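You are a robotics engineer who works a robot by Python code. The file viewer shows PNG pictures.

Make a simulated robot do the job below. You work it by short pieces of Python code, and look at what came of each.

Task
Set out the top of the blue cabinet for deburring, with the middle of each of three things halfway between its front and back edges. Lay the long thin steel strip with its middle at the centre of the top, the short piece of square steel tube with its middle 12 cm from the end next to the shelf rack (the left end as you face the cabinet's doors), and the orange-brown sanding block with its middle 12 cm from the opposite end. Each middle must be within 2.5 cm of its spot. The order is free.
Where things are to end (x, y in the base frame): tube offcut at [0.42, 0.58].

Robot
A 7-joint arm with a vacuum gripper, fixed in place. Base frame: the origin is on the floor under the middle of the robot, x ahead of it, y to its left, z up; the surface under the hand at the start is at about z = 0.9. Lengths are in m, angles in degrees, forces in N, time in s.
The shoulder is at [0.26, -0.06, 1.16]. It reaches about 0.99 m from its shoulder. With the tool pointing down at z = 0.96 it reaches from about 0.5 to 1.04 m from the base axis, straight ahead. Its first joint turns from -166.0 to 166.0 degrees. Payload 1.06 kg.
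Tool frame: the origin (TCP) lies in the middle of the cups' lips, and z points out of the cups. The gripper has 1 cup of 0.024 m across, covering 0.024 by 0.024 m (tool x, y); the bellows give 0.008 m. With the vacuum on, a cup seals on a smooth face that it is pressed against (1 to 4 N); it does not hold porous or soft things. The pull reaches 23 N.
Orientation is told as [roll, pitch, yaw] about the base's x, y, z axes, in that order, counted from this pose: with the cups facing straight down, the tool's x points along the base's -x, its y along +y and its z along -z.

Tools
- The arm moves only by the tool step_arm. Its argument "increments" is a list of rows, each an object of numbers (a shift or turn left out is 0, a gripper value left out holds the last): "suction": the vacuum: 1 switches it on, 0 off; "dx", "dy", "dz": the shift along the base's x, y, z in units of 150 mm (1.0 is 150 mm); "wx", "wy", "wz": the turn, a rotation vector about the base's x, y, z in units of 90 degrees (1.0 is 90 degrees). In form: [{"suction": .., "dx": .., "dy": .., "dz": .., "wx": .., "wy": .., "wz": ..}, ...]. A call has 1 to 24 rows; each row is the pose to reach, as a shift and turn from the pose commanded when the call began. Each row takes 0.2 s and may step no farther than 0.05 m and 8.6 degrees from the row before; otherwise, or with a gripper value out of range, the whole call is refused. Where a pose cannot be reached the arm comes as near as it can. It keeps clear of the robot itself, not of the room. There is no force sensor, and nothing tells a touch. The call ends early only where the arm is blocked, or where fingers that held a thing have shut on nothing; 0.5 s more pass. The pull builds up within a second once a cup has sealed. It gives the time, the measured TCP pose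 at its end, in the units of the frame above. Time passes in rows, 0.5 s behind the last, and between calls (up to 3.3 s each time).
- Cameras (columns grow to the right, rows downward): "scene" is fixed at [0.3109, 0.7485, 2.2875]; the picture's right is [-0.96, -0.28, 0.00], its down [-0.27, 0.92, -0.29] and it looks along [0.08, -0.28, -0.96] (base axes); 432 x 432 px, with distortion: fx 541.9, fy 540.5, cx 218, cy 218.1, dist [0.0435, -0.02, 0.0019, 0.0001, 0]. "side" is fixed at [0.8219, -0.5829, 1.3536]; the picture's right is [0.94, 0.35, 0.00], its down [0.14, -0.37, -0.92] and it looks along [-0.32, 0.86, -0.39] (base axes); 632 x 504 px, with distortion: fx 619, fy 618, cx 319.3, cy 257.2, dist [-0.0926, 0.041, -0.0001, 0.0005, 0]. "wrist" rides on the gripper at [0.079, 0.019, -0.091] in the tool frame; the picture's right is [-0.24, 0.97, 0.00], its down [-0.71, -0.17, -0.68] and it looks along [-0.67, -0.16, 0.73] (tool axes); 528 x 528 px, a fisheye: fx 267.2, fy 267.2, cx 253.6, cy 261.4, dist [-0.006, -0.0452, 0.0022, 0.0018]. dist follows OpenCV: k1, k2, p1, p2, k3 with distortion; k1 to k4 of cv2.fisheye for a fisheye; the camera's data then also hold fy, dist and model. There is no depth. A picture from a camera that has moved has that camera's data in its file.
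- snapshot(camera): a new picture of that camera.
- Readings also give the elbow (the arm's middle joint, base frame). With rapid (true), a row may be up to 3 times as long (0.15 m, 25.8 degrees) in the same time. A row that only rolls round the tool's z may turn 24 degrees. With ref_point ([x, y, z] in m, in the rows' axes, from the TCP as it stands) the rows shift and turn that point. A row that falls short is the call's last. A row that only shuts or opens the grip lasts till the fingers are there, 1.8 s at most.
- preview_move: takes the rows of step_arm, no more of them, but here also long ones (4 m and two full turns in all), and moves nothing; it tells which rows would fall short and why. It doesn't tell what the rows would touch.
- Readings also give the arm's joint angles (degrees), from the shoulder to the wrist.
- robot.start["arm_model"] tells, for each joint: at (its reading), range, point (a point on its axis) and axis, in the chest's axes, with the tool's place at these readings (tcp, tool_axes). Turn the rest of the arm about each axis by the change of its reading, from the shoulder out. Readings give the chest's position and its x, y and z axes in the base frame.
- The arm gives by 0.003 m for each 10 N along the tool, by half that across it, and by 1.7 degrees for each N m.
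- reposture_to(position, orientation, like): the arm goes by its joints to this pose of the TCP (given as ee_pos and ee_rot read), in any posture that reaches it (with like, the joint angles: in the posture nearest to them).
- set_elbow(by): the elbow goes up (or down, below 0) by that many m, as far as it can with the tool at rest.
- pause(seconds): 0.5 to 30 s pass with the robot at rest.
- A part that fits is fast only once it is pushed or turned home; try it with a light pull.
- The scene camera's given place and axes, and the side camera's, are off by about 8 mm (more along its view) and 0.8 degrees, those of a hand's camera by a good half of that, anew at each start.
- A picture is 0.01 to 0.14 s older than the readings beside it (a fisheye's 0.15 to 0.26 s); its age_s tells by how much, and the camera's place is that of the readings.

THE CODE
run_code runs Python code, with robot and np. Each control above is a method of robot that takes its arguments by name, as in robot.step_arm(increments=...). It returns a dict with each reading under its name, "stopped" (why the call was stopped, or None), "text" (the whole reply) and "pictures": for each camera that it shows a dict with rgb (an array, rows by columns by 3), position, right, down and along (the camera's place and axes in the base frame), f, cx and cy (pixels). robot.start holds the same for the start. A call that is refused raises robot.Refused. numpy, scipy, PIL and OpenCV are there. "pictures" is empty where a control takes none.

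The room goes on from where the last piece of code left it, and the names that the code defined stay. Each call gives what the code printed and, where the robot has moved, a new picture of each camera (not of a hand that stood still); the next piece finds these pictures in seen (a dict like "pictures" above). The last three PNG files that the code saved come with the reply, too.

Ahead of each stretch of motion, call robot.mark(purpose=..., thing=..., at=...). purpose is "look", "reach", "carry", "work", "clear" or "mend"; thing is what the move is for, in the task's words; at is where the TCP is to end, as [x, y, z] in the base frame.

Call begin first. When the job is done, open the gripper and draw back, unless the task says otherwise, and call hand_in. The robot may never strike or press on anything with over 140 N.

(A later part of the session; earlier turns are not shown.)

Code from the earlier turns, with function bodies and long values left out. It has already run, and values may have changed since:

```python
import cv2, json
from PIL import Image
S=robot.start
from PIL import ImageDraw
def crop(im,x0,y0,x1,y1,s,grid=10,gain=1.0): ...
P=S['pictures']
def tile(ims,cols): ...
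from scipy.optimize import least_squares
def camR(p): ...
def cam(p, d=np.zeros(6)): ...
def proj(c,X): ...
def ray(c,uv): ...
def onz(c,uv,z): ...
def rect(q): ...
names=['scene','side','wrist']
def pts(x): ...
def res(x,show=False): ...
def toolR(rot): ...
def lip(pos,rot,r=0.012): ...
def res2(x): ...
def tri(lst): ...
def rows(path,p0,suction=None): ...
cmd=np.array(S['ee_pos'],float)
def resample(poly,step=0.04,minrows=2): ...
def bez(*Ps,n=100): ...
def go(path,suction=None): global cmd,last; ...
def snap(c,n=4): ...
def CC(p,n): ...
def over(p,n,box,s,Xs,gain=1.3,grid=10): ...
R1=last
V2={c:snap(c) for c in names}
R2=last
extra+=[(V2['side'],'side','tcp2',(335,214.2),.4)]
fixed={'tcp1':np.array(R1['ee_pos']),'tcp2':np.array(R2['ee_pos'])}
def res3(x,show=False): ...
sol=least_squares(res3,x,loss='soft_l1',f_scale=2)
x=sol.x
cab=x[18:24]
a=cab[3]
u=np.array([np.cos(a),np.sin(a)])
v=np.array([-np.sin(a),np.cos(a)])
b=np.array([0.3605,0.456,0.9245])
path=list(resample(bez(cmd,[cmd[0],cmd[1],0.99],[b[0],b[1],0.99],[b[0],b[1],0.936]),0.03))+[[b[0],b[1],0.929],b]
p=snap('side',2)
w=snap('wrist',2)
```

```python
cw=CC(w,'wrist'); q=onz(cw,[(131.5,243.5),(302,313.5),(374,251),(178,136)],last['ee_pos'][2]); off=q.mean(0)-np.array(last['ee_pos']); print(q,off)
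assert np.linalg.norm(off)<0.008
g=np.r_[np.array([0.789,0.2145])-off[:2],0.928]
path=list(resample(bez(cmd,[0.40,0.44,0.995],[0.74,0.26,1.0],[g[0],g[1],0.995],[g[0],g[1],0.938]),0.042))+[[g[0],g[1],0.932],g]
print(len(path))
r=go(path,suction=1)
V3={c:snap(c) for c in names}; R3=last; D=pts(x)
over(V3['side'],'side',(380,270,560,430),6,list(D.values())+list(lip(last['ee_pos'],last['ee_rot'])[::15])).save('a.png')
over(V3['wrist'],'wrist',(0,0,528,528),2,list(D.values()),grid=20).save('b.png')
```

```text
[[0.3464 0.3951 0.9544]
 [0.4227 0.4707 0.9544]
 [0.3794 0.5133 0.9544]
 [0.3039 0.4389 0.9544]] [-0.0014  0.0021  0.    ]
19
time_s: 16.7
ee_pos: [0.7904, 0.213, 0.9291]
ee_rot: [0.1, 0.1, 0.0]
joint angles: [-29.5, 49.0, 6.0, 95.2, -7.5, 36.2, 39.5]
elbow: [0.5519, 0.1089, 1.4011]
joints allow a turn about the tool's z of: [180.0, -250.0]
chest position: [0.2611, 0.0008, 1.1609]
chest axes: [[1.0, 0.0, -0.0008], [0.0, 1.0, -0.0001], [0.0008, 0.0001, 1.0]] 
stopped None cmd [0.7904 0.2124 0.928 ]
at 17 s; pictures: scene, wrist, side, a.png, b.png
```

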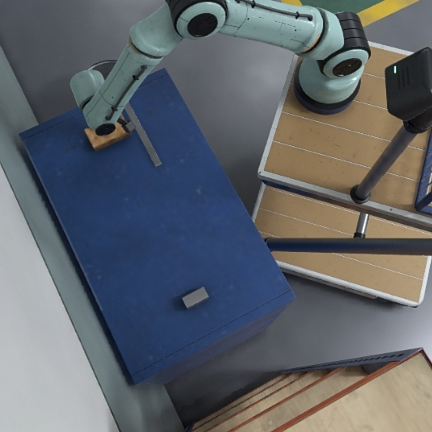

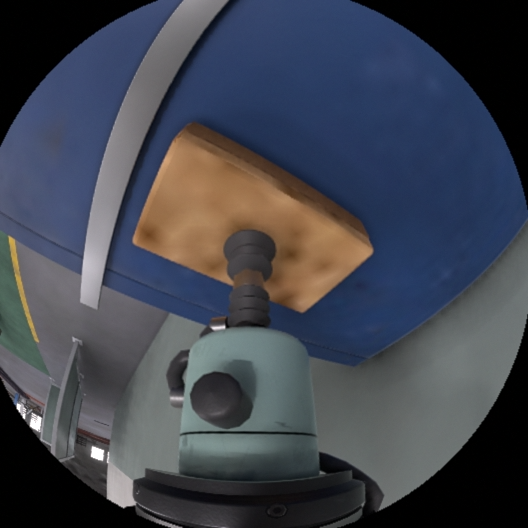

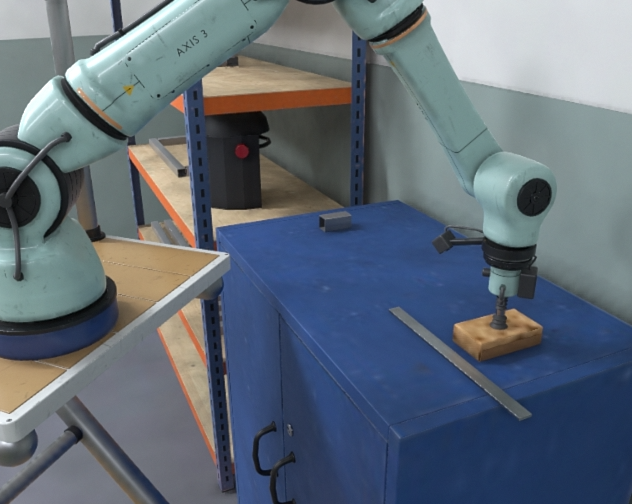

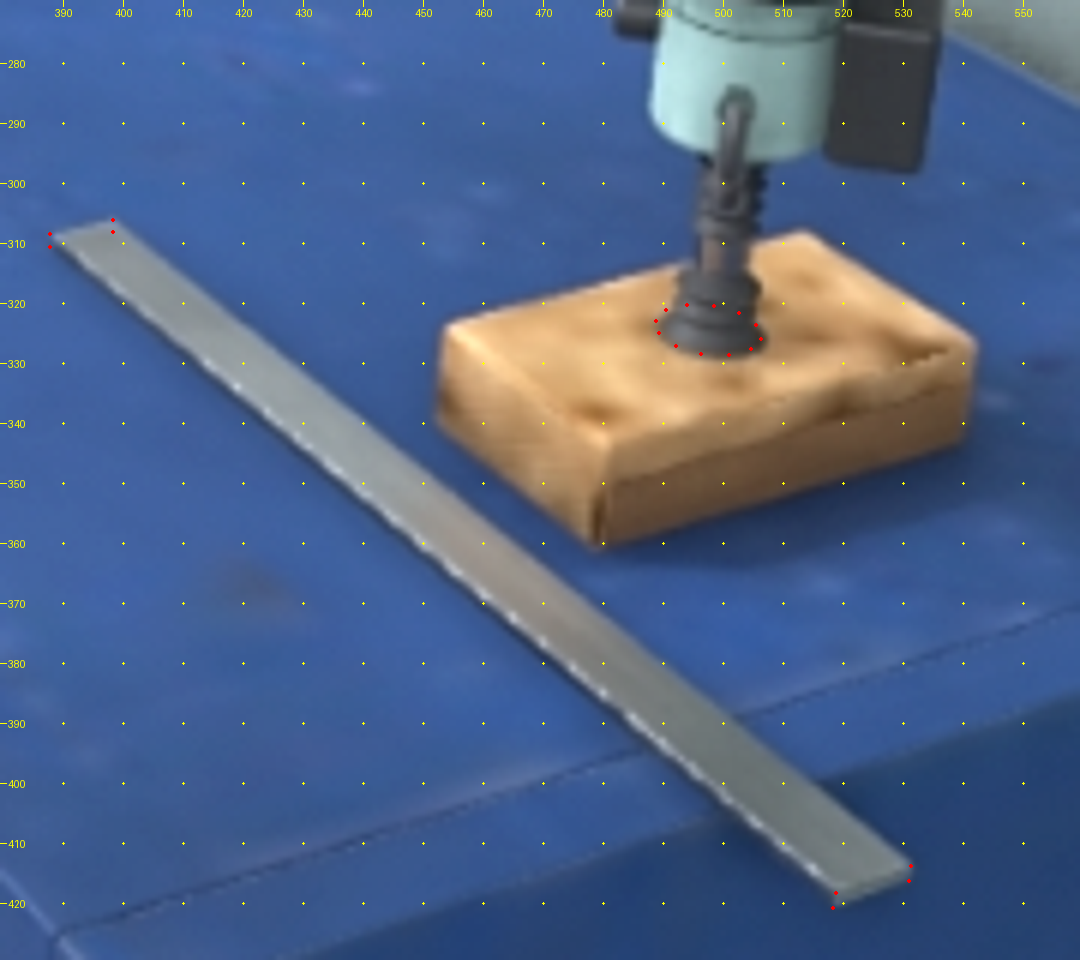

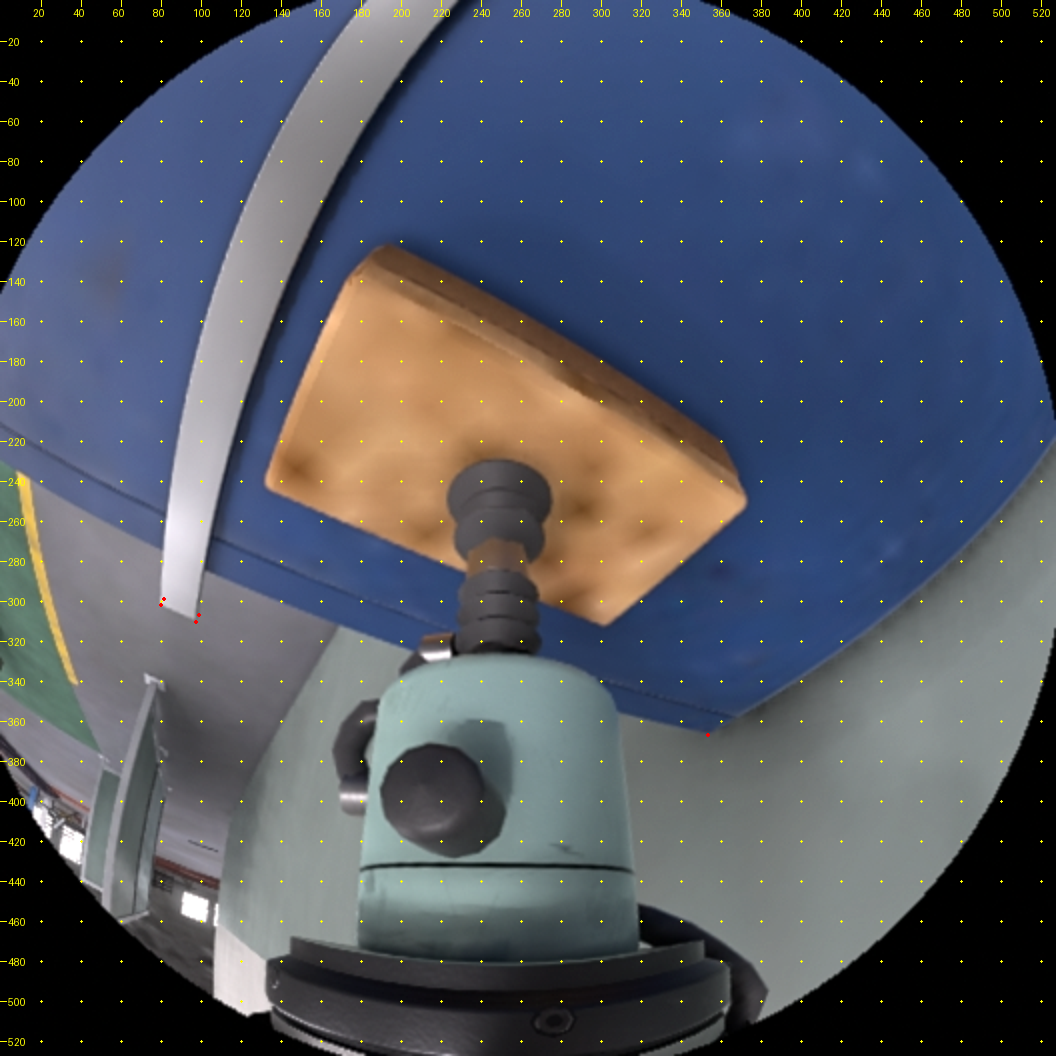

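```python
from scipy.ndimage import map_coordinates
def ortho(p,n,z,u0,u1,v0,v1,mm=0.5):
    us=np.arange(u0,u1,mm/1000);vs=np.arange(v0,v1,mm/1000)
    U,Vv=np.meshgrid(us,vs,indexing='ij')
    X=np.c_[cab[:2]+U.reshape(-1,1)*u+Vv.reshape(-1,1)*v,np.full(U.size,z)]
    q=proj(CC(p,n),X).astype(np.float32).reshape(*U.shape,2)
    return cv2.remap(p['rgb'],q[...,0],q[...,1],cv2.INTER_CUBIC),us,vs
def stripedges(p,n,u0,u1,vlist,z=0.904):
    im,us,vs=ortho(p,n,z,u0,u1,min(vlist)-.005,max(vlist)+.005,0.25)
    for vv in vlist:
        j=np.argmin(abs(vs-vv)); pr=im[:,j-8:j+8,0].mean(1)
        th=(np.percentile(pr,20)+np.percentile(pr,75))/2; k=np.where(pr>th)[0]
        print(n,'v',vv,'edges',us[k[0]].round(4),us[k[-1]].round(4),'mid',((us[k[0]]+us[k[-1]])/2).round(4),'w',(us[k[-1]]-us[k[0]]).round(4))
stripedges(V3['wrist'],'wrist',-.095,-.056,[-.18,-.22,-.26,-.30,-.34])
stripedges(V3['side'],'side',-.095,-.058,[-.18,-.22,-.26,-.30,-.34])
print(onz(CC(V3['side'],'side'),[(498,324.8)],last['ee_pos'][2]),last['ee_pos'])
```

```text
wrist v -0.18 edges -0.0837 -0.0655 mid -0.0746 w 0.0183
wrist v -0.22 edges -0.084 -0.0657 mid -0.0749 w 0.0183
wrist v -0.26 edges -0.0842 -0.066 mid -0.0751 w 0.0183
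wrist v -0.3 edges -0.0845 -0.0662 mid -0.0754 w 0.0183
wrist v -0.34 edges -0.0845 -0.0665 mid -0.0755 w 0.018
side v -0.18 edges -0.0852 -0.0657 mid -0.0755 w 0.0195
side v -0.22 edges -0.0852 -0.0657 mid -0.0755 w 0.0195
side v -0.26 edges -0.0855 -0.0657 mid -0.0756 w 0.0198
side v -0.3 edges -0.085 -0.066 mid -0.0755 w 0.019
side v -0.34 edges -0.085 -0.066 mid -0.0755 w 0.019
[[0.7911 0.2122 0.9291]] [0.7904, 0.213, 0.9291]
at 17 s; pictures: none, as the robot has not moved
```

```python
robot.mark(purpose='clear',thing='orange-brown sanding block',at=[float(cmd[0]),float(cmd[1]),0.930])
r=go([[cmd[0],cmd[1],0.930]],suction=0)
sc=cab[:2]+u*(-0.0752)+v*(-0.2584); print(sc)
robot.mark(purpose='reach',thing='long thin steel strip',at=[float(sc[0]),float(sc[1]),0.903])
path=list(resample(bez(cmd,[cmd[0],cmd[1],0.975],[sc[0],sc[1],0.98],[sc[0],sc[1],0.96],[sc[0],sc[1],0.915]),0.025))
print(np.array(path))
r=go(path,suction=0)
V4={c:snap(c) for c in names}; R4=last
e=np.array(last['ee_pos']); print('tcp uv',(e[:2]-cab[:2])@u,(e[:2]-cab[:2])@v)
stripedges(V4['wrist'],'wrist',-.095,-.058,[-.15,-.18,-.21,-.23])
over(V4['side'],'side',(380,270,560,430),6,list(lip(last['ee_pos'],last['ee_rot'])[::15])).save('a.png')
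```

```text
time_s: 17.5
ee_pos: [0.7895, 0.2132, 0.9305]
ee_rot: [0.0, 0.2, 0.0]
joint angles: [-29.5, 48.9, 6.0, 95.2, -7.4, 36.4, 39.5]
elbow: [0.5515, 0.1102, 1.401]
joints allow a turn about the tool's z of: [180.0, -250.0]
chest position: [0.2612, 0.0007, 1.1601]
chest axes: [[1.0, 0.0, -0.0012], [0.0, 1.0, -0.0004], [0.0012, 0.0004, 1.0]] 
stopped None cmd [0.7904 0.2124 0.93  ]
[0.7353 0.1547]
[[0.7895 0.2114 0.9393]
 [0.7838 0.2055 0.9526]
 [0.7719 0.1931 0.9635]
 [0.7563 0.1766 0.9672]
 [0.7418 0.1615 0.9586]
 [0.7361 0.1556 0.9401]
 [0.7354 0.1548 0.9244]
 [0.7353 0.1547 0.915 ]]
time_s: 19.5
ee_pos: [0.734, 0.1534, 0.9163]
ee_rot: [0.0, 0.2, 0.0]
joint angles: [-28.0, 44.0, 4.7, 110.8, -7.3, 25.6, 38.0]
elbow: [0.5366, 0.0915, 1.432]
joints allow a turn about the tool's z of: [190.0, -260.0]
chest position: [0.2611, 0.0006, 1.1601]
chest axes: [[1.0, -0.0001, -0.0012], [0.0001, 1.0, -0.0003], [0.0012, 0.0003, 1.0]] 
stopped None cmd [0.7353 0.1547 0.915 ]
tcp uv -0.07709606958936578 -0.2584027939652292
wrist v -0.15 edges -0.0842 -0.0655 mid -0.0749 w 0.0188
wrist v -0.18 edges -0.0842 -0.0657 mid -0.075 w 0.0185
wrist v -0.21 edges -0.0842 -0.0657 mid -0.075 w 0.0185
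wrist v -0.23 edges -0.0845 -0.0657 mid -0.0751 w 0.0188
at 20 s; pictures: scene, wrist, side, a.png
```

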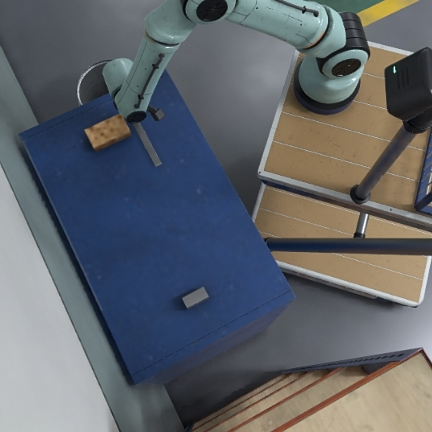

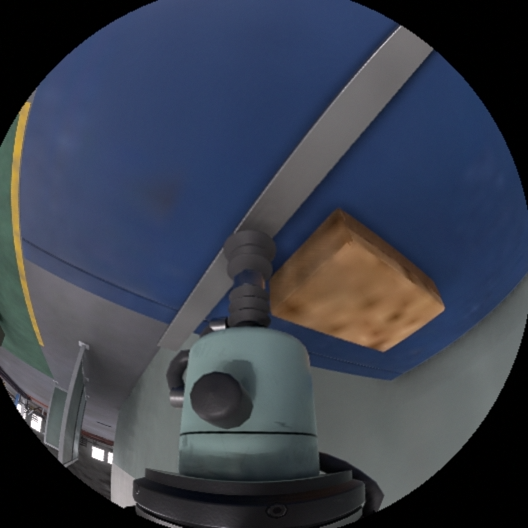

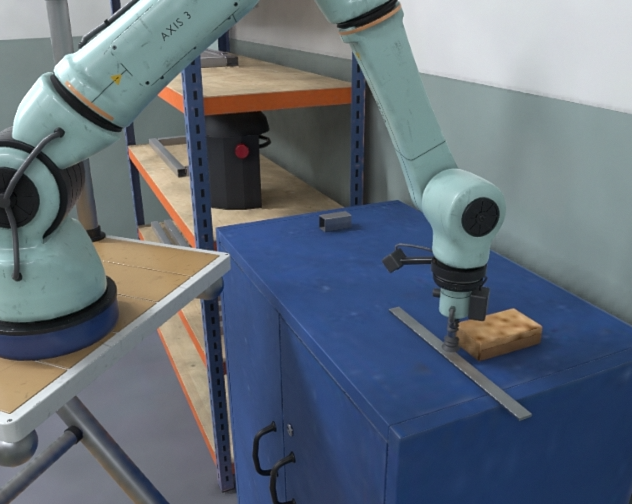

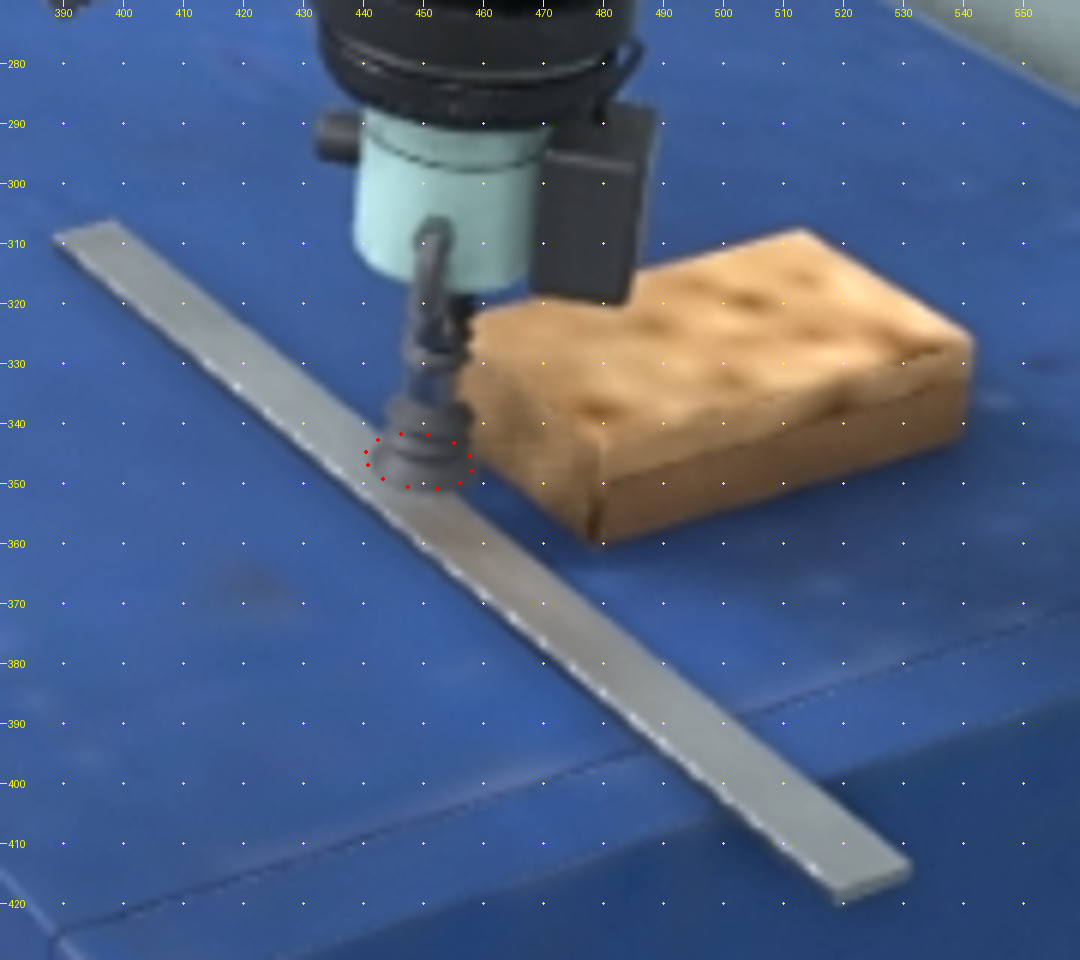

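```python
t=cmd[:2]+u*0.002
r=go([[t[0],t[1],0.909],[t[0],t[1],0.904],[t[0],t[1],0.900]],suction=1)
V5={c:snap(c) for c in ['side','wrist']}; R5=last
e=np.array(last['ee_pos']); print('tcp uv',(e[:2]-cab[:2])@u,(e[:2]-cab[:2])@v)
tile([over(V5['side'],'side',(410,300,500,390),8,[]),over(V5['wrist'],'wrist',(160,160,340,340),4,[])],2).save('a.png')
```

```text
time_s: 20.4
ee_pos: [0.7359, 0.1533, 0.9013]
ee_rot: [0.0, 0.2, 0.0]
joint angles: [-28.3, 46.0, 4.4, 110.1, -7.4, 24.3, 38.2]
elbow: [0.5448, 0.0954, 1.4199]
joints allow a turn about the tool's z of: [190.0, -260.0]
chest position: [0.2612, 0.0006, 1.1601]
chest axes: [[1.0, 0.0, -0.0012], [0.0, 1.0, -0.0003], [0.0012, 0.0003, 1.0]] 
stopped None cmd [0.7367 0.1562 0.9   ]
tcp uv -0.07582627505367698 -0.25981969969149854
at 20 s; pictures: scene, wrist, side, a.png
```

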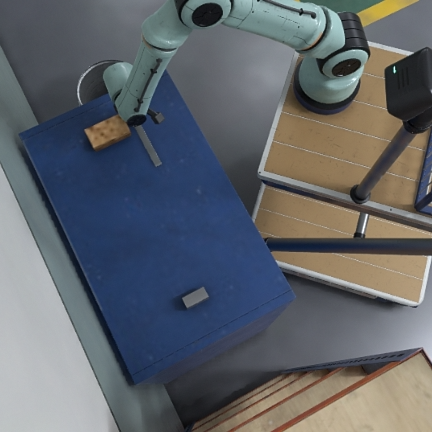

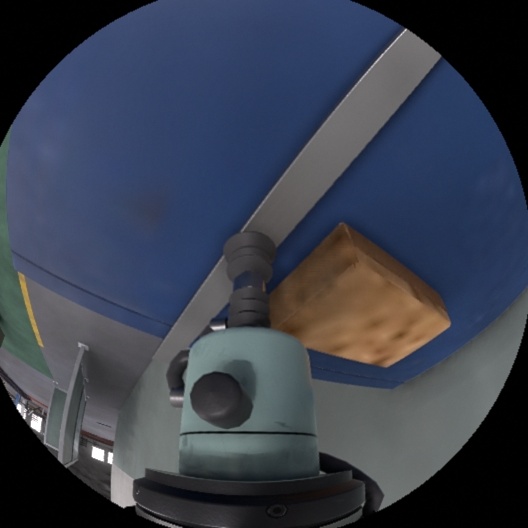

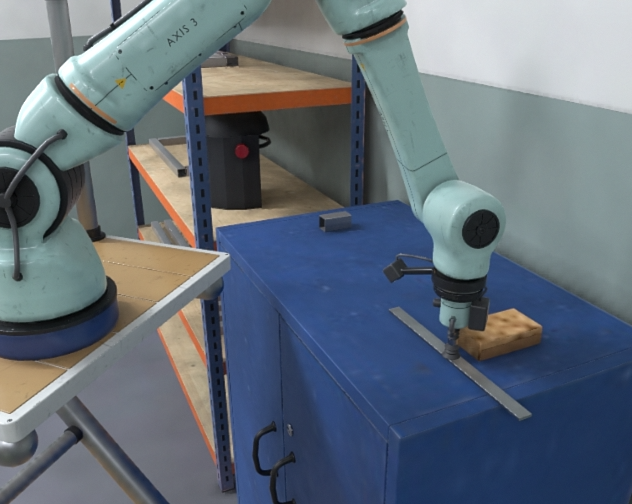

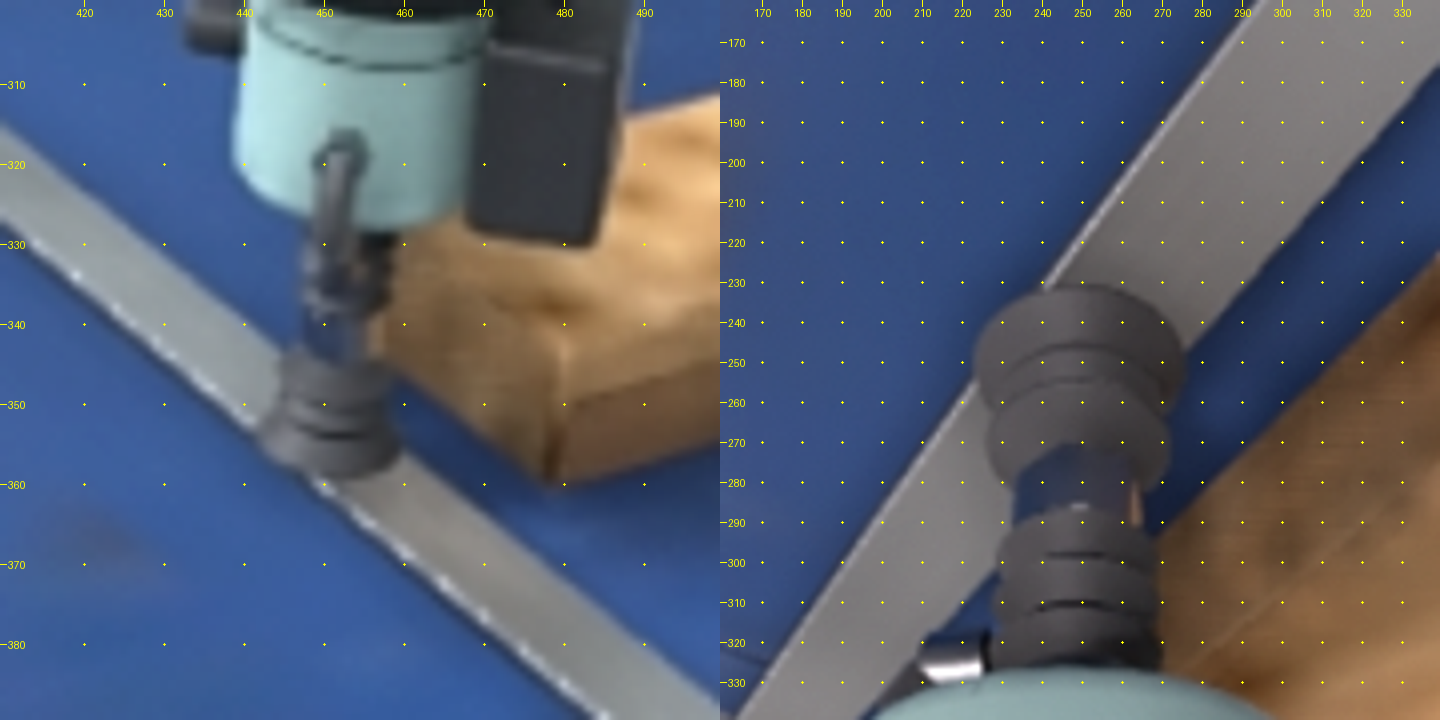

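```python
robot.mark(purpose='work',thing='long thin steel strip',at=[float(t[0]),float(t[1]),0.897])
r=go([[t[0],t[1],0.897]],suction=1)
V6={c:snap(c) for c in ['side','wrist']}; R6=last
e=np.array(last['ee_pos']); print('tcp uv',(e[:2]-cab[:2])@u,(e[:2]-cab[:2])@v)
tile([over(V['wrist'],'wrist',(210,215,290,335),5,[],gain=1.8) for V in (V4,V5,V6)],3).save('a.png')
```

```text
time_s: 21.0
ee_pos: [0.7368, 0.1559, 0.8988]
ee_rot: [0.1, 0.4, 0.0]
joint angles: [-28.4, 46.3, 4.4, 110.0, -7.4, 24.1, 38.2]
elbow: [0.5447, 0.0981, 1.4169]
joints allow a turn about the tool's z of: [190.0, -260.0]
chest position: [0.2611, 0.0005, 1.1601]
chest axes: [[1.0, 0.0, -0.0011], [0.0, 1.0, -0.0002], [0.0011, 0.0002, 1.0]] 
stopped None cmd [0.7367 0.1562 0.897 ]
tcp uv -0.0733488612747036 -0.25862286178779026
at 21 s; pictures: scene, wrist, side, a.png
```

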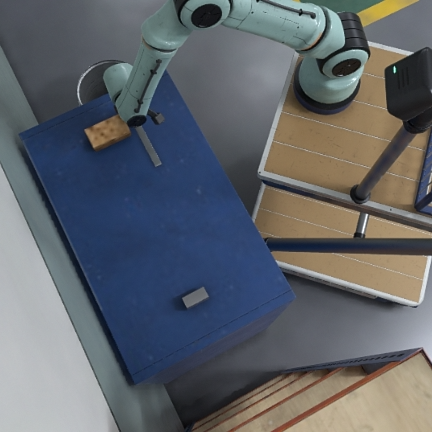

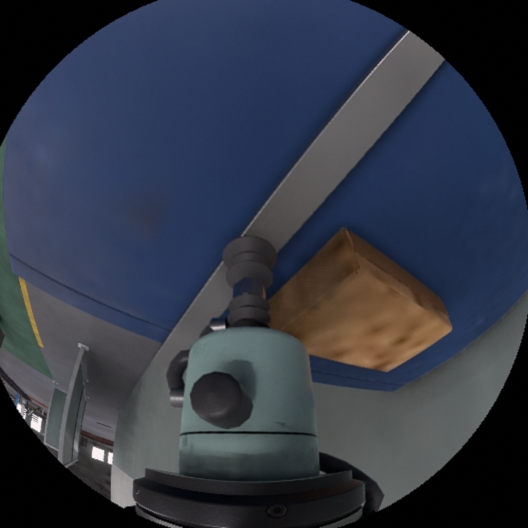

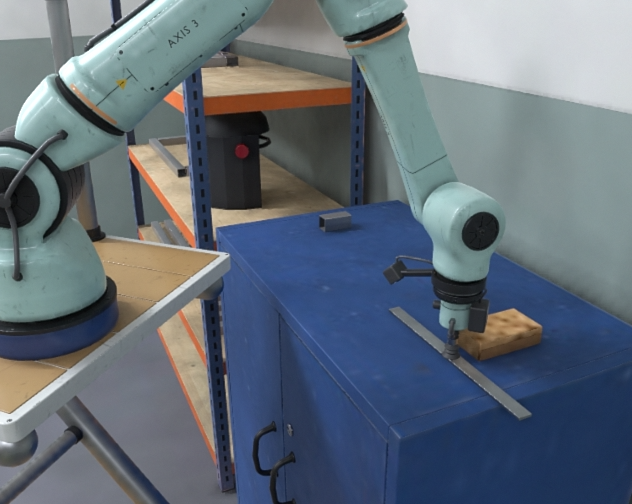

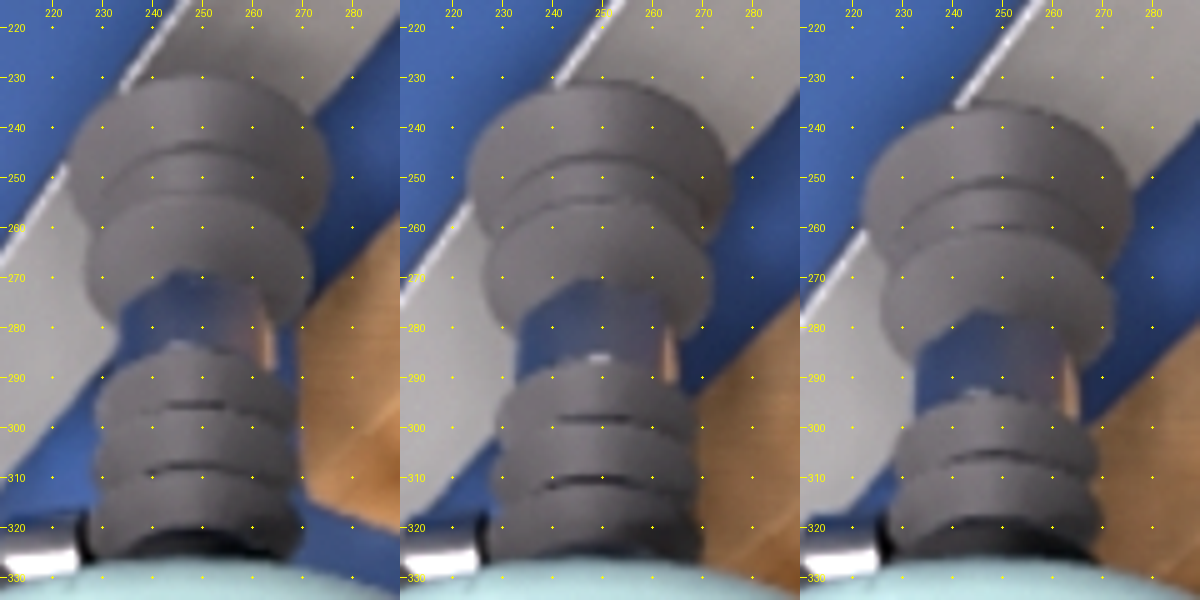

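```python
for V in (V5,V6):
    stripedges(V['wrist'],'wrist',-.095,-.058,[-.15,-.18,-.21,-.23],z=0.903)
    stripedges(V['side'],'side',-.095,-.058,[-.15,-.2,-.34],z=0.903)
ims=[]
for V in (V4,V5,V6):
    ims+= [over(V['side'],'side',(380,298,410,322),12,[]),over(V['side'],'side',(508,402,538,426),12,[]),over(V['side'],'side',(430,310,490,365),6,[])]
tile(ims,3).save('a.png')
```

```text
wrist v -0.15 edges -0.085 -0.0667 mid -0.0759 w 0.0183
wrist v -0.18 edges -0.085 -0.0665 mid -0.0757 w 0.0185
wrist v -0.21 edges -0.085 -0.0665 mid -0.0757 w 0.0185
wrist v -0.23 edges -0.0852 -0.0665 mid -0.0759 w 0.0188
side v -0.15 edges -0.0845 -0.0645 mid -0.0745 w 0.02
side v -0.2 edges -0.0842 -0.0647 mid -0.0745 w 0.0195
side v -0.34 edges -0.0842 -0.0645 mid -0.0744 w 0.0198
wrist v -0.15 edges -0.084 -0.0655 mid -0.0747 w 0.0185
wrist v -0.18 edges -0.0842 -0.0655 mid -0.0749 w 0.0188
wrist v -0.21 edges -0.0842 -0.0655 mid -0.0749 w 0.0188
wrist v -0.23 edges -0.0845 -0.0657 mid -0.0751 w 0.0188
side v -0.15 edges -0.0845 -0.0642 mid -0.0744 w 0.0203
side v -0.2 edges -0.084 -0.0647 mid -0.0744 w 0.0193
side v -0.34 edges -0.084 -0.0645 mid -0.0742 w 0.0195
at 21 s; pictures: a.png
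```

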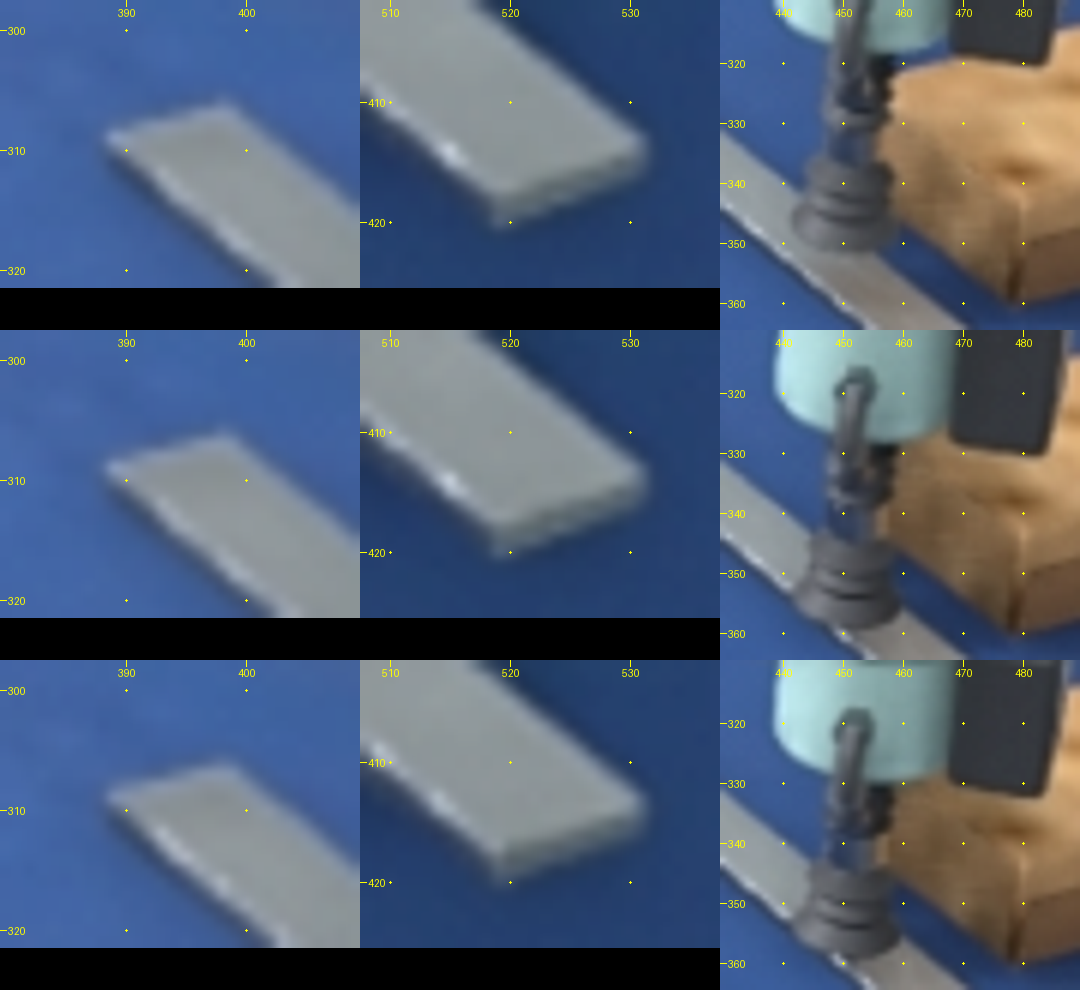

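```python
robot.mark(purpose='carry',thing='long thin steel strip',at=[float(cab[0]),float(cab[1]),0.897])
t0=cmd[:2].copy()
path=[np.r_[t0+v*d,0.8955] for d in (0.002,0.010,0.022,0.036,0.05)]
r=go(path,suction=0)
V7={c:snap(c) for c in names}; R7=last
e=np.array(last['ee_pos']); print('tcp uv',(e[:2]-cab[:2])@u,(e[:2]-cab[:2])@v)
def orthoimg(V,ns,u0=-.13,u1=.07,v0=-.43,v1=.3,z=.903,mm=.6):
    ims=[]
    for n in ns:
        im,us,vs=ortho(V[n],n,z,u0,u1,v0,v1,mm); I=Image.fromarray(np.clip(im*1.4,0,255).astype(np.uint8)); d=ImageDraw.Draw(I)
        for vv in np.arange(np.ceil(v0*20)/20,v1,.05):
            X=(vv-v0)/mm*1000; d.text((X-10,0),'%.2f'%vv,fill=(255,255,0))
            for uu in np.arange(np.ceil(u0*20)/20,u1,.05):
                Y=(uu-u0)/mm*1000; d.ellipse([X-1,Y-1,X+1,Y+1],fill=(255,255,0) if abs(uu)>1e-6 else (255,0,0))
        ims.append(I)
    return tile(ims,1)
orthoimg(V7,['side','scene']).save('a.png')
```

```text
time_s: 22.4
ee_pos: [0.7019, 0.1903, 0.8961]
ee_rot: [0.1, 0.4, 0.0]
joint angles: [-34.5, 45.6, 3.4, 112.5, -5.9, 22.2, 42.4]
elbow: [0.527, 0.1248, 1.4225]
joints allow a turn about the tool's z of: [190.0, -270.0]
chest position: [0.261, 0.0006, 1.1601]
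chest axes: [[1.0, -0.0002, -0.001], [0.0002, 1.0, -0.0003], [0.001, 0.0003, 1.0]] 
stopped None cmd [0.7013 0.1914 0.8955]
tcp uv -0.07359864347912616 -0.20961972302249934
at 22 s; pictures: scene, wrist, side, a.png
```

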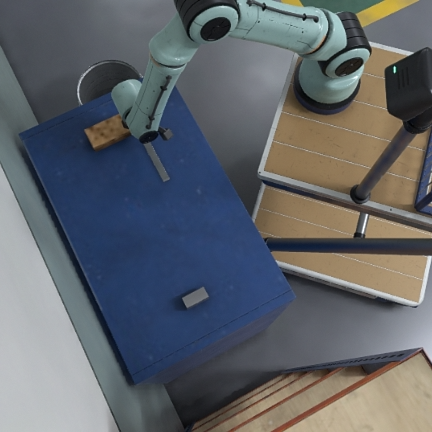

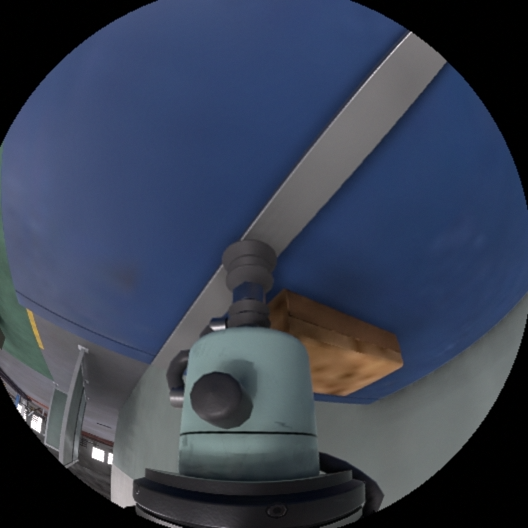

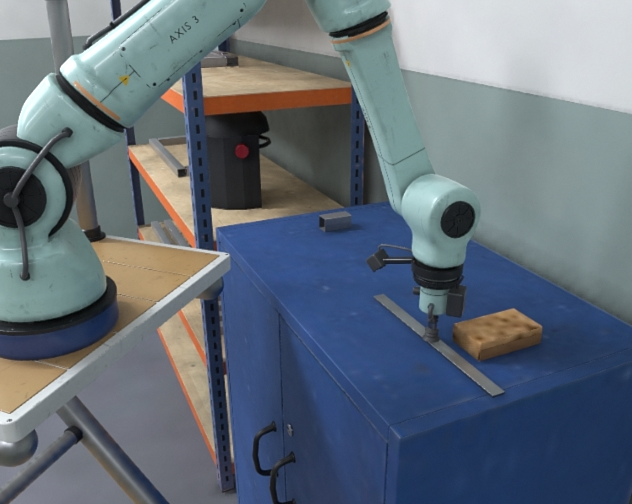

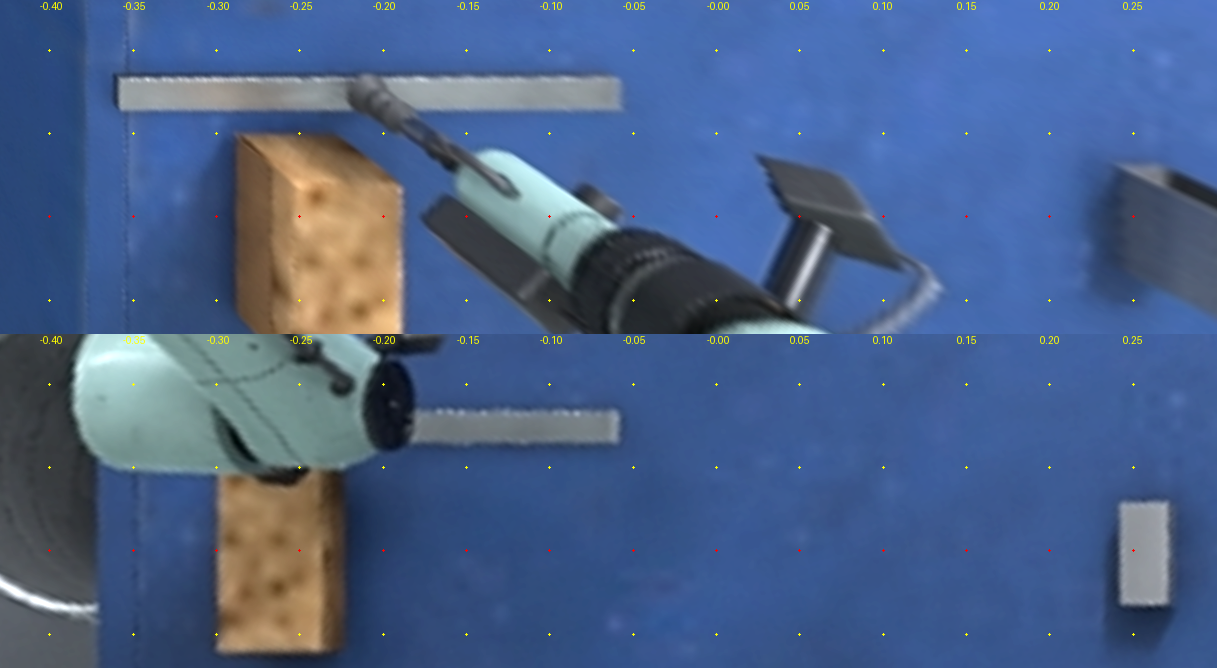

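```python
def W(uu,vv,z): return np.r_[cab[:2]+u*uu+v*vv,z]
u0=(cmd[:2]-cab[:2])@u
curve=bez(cmd,W(u0,-0.08,.8955),W(u0,-0.04,.8955),W(-0.06,-0.02,.8955),W(0.0015,0.002,.8955))
uv=np.c_[(curve[:,:2]-cab[:2])@u,(curve[:,:2]-cab[:2])@v]
gap=np.hypot(np.maximum(-0.050-(uv[:,0]+.0095),0),np.maximum((uv[:,1]-.15)+0.224,0)); print('least gap to block',gap.min())
assert gap.min()>0.008
path=resample(curve,0.02); print(len(path))
r=go(path,suction=0)
V8={c:snap(c) for c in names}; R8=last
e=np.array(last['ee_pos']); print('tcp uv',(e[:2]-cab[:2])@u,(e[:2]-cab[:2])@v)
orthoimg(V8,['side','scene','wrist'],u0=-.1,u1=.1).save('a.png')
```

```text
least gap to block 0.010019753140941915
17
time_s: 26.2
ee_pos: [0.6027, 0.392, 0.8977]
ee_rot: [0.0, 0.4, 0.0]
joint angles: [-58.5, 50.2, 1.6, 99.7, -1.9, 30.2, 61.1]
elbow: [0.4375, 0.2302, 1.3927]
joints allow a turn about the tool's z of: [150.0, -280.0]
chest position: [0.2608, 0.001, 1.1601]
chest axes: [[1.0, 0.0, -0.0009], [0.0, 1.0, -0.0006], [0.0009, 0.0006, 1.0]] 
stopped None cmd [0.6049 0.3928 0.8955]
tcp uv -0.0006697907713524146 0.00299474601177838
at 26 s; pictures: scene, wrist, side, a.png
```

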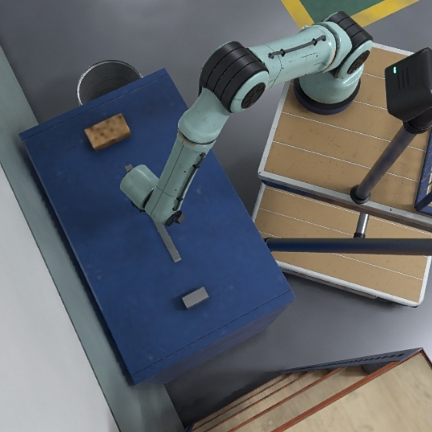

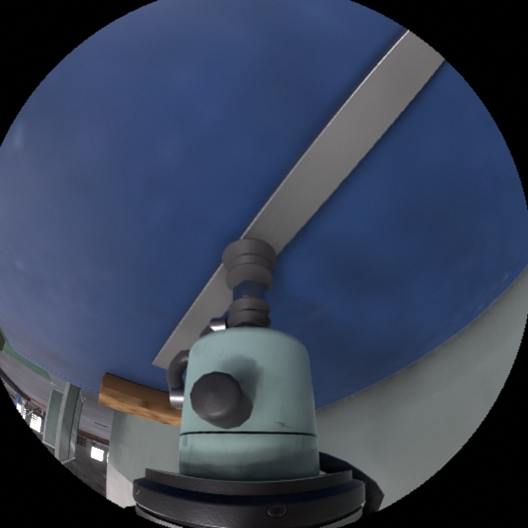

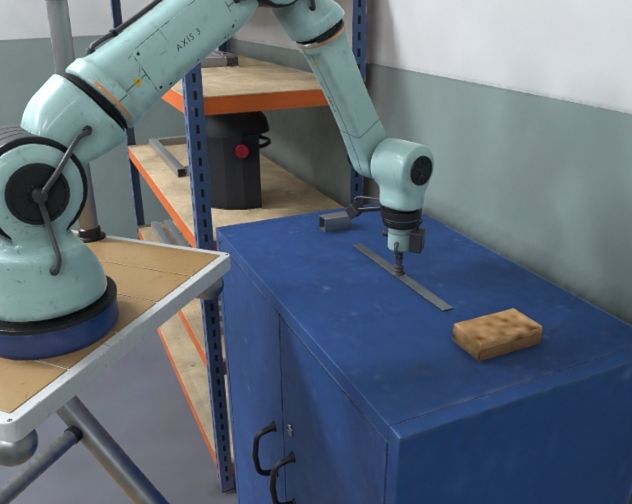

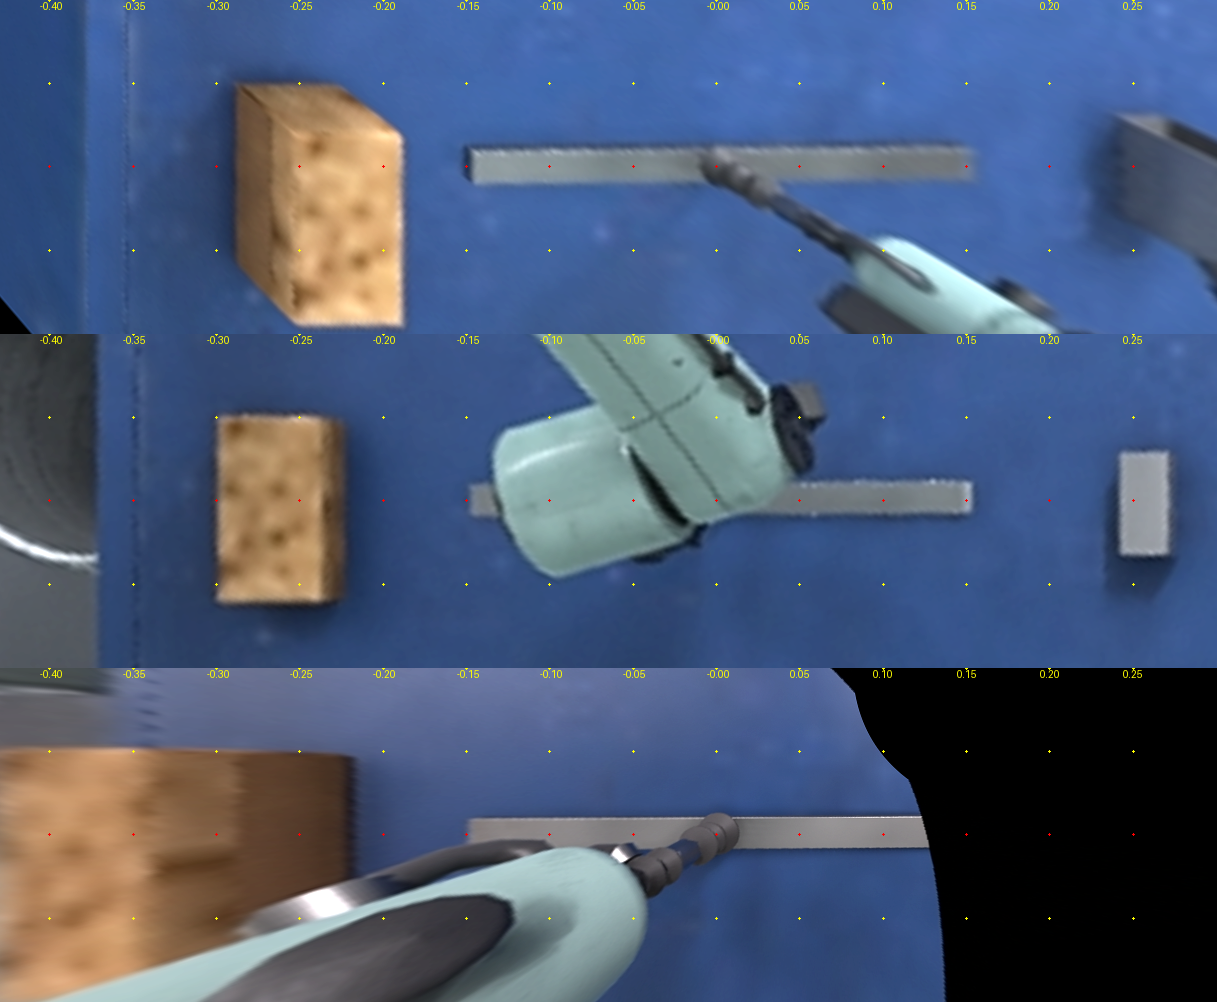

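```python
end=np.array([0.55,0.32,1.10])
robot.mark(purpose='clear',thing='long thin steel strip',at=list(map(float,end)))
r=go(resample(bez(cmd,cmd+[0,0,.07],cmd+[0,0,.14],end),0.04),suction=0)
V9={c:snap(c) for c in names}
orthoimg(V9,['scene'],u0=-.26,u1=.26,v0=-.41,v1=.41,z=.901,mm=.7).save('a.png')
orthoimg(V9,['scene','side'],u0=-.1,u1=.1,v0=-.41,v1=.41,z=.929,mm=.7).save('b.png')
for nm,z,v0,v1,gv in [('strip',.903,-.19,.19,0),('tube',.930,.2,.32,cab[5]/2-.12),('block',.928,-.33,-.19,-cab[5]/2+.12)]:
    im,us,vs=ortho(V9['scene'],'scene',z,-.08,.08,v0,v1)
    R_=im[...,0].astype(float); m=R_>(np.percentile(R_,20)+np.percentile(R_,97))/2
    i,j=np.nonzero(m); print(nm,'offset from spot (mm): back %.1f, left %.1f'%(us[i].mean()*1e3,(vs[j].mean()-gv)*1e3),'at',W(us[i].mean(),vs[j].mean(),z))
```

```text
time_s: 28.3
ee_pos: [0.5507, 0.3167, 1.1013]
ee_rot: [0.1, 0.4, 0.0]
joint angles: [-58.6, 20.7, 2.5, 114.8, -0.9, 44.6, 61.6]
elbow: [0.3543, 0.0965, 1.5321]
joints allow a turn about the tool's z of: [140.0, -290.0]
chest position: [0.2609, 0.0008, 1.1601]
chest axes: [[1.0, 0.0, -0.0009], [0.0, 1.0, -0.0005], [0.0009, 0.0005, 1.0]] 
stopped None cmd [0.55 0.32 1.1 ]
strip offset from spot (mm): back -1.3, left 3.6 at [0.6018 0.3919 0.903 ]
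tube offset from spot (mm): back 2.1, left 6.3 at [0.4221 0.5757 0.93  ]
block offset from spot (mm): back 4.8, left 0.4 at [0.7885 0.2147 0.928 ]
at 28 s; pictures: scene, wrist, side, a.png, b.png
```

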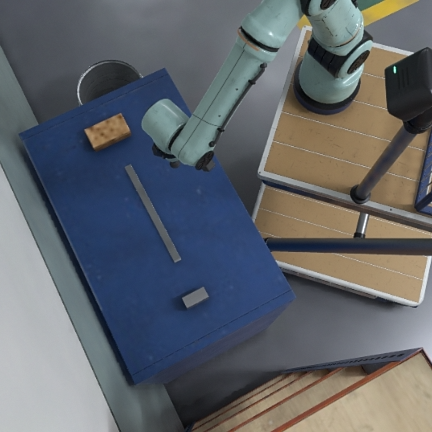

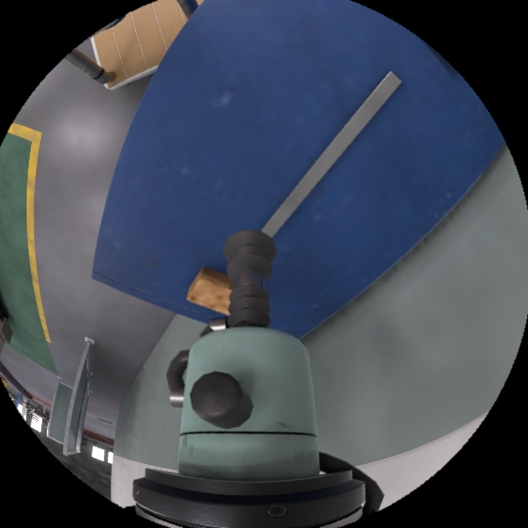

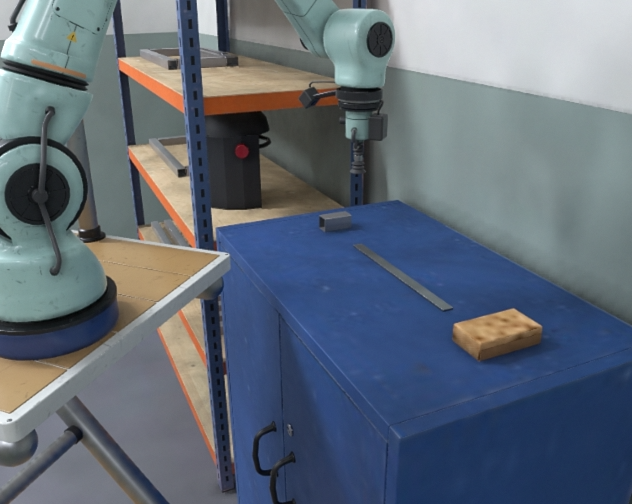

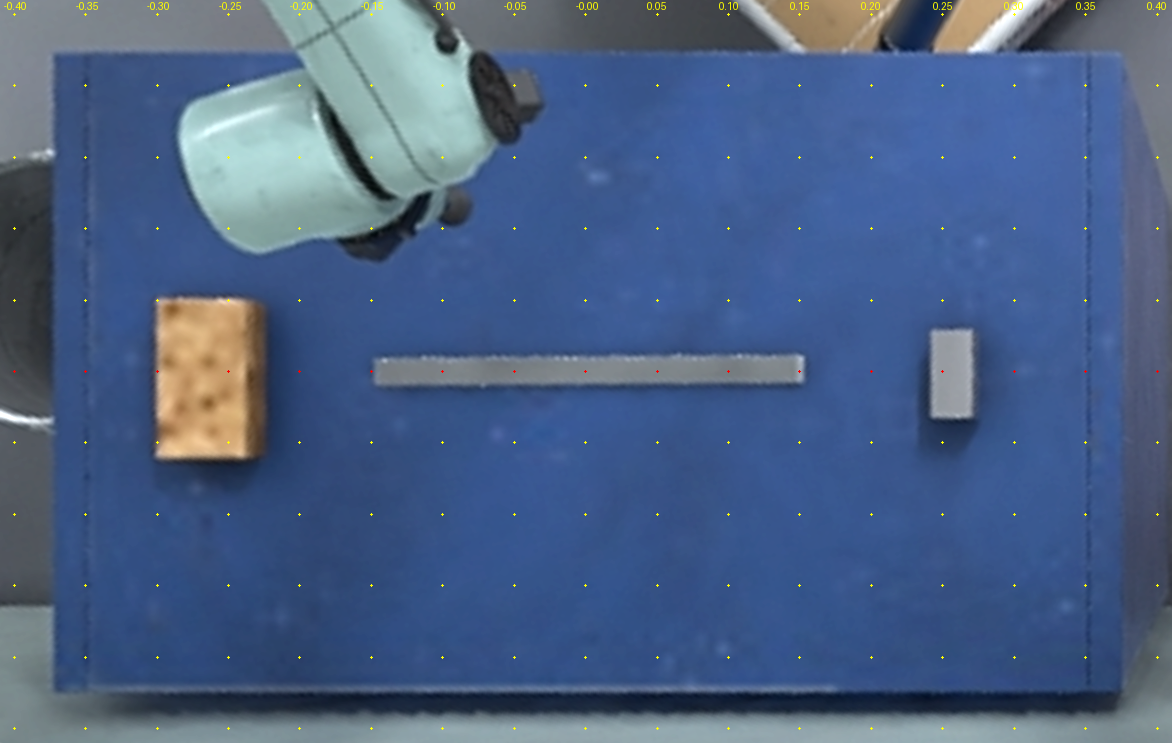

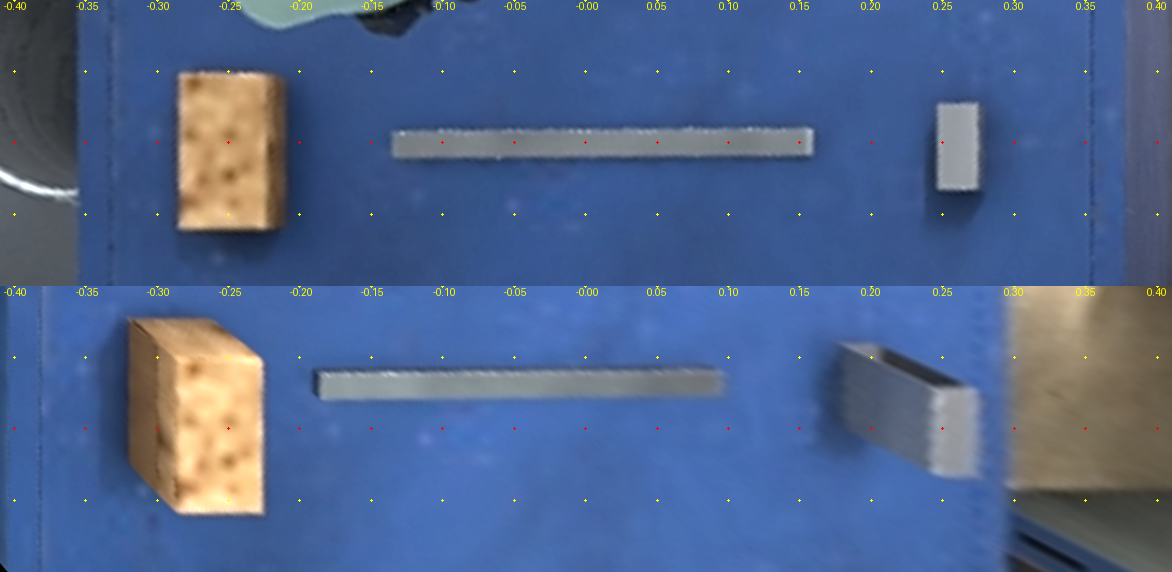

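Request:
hand_in()

```text
Handed in.
```

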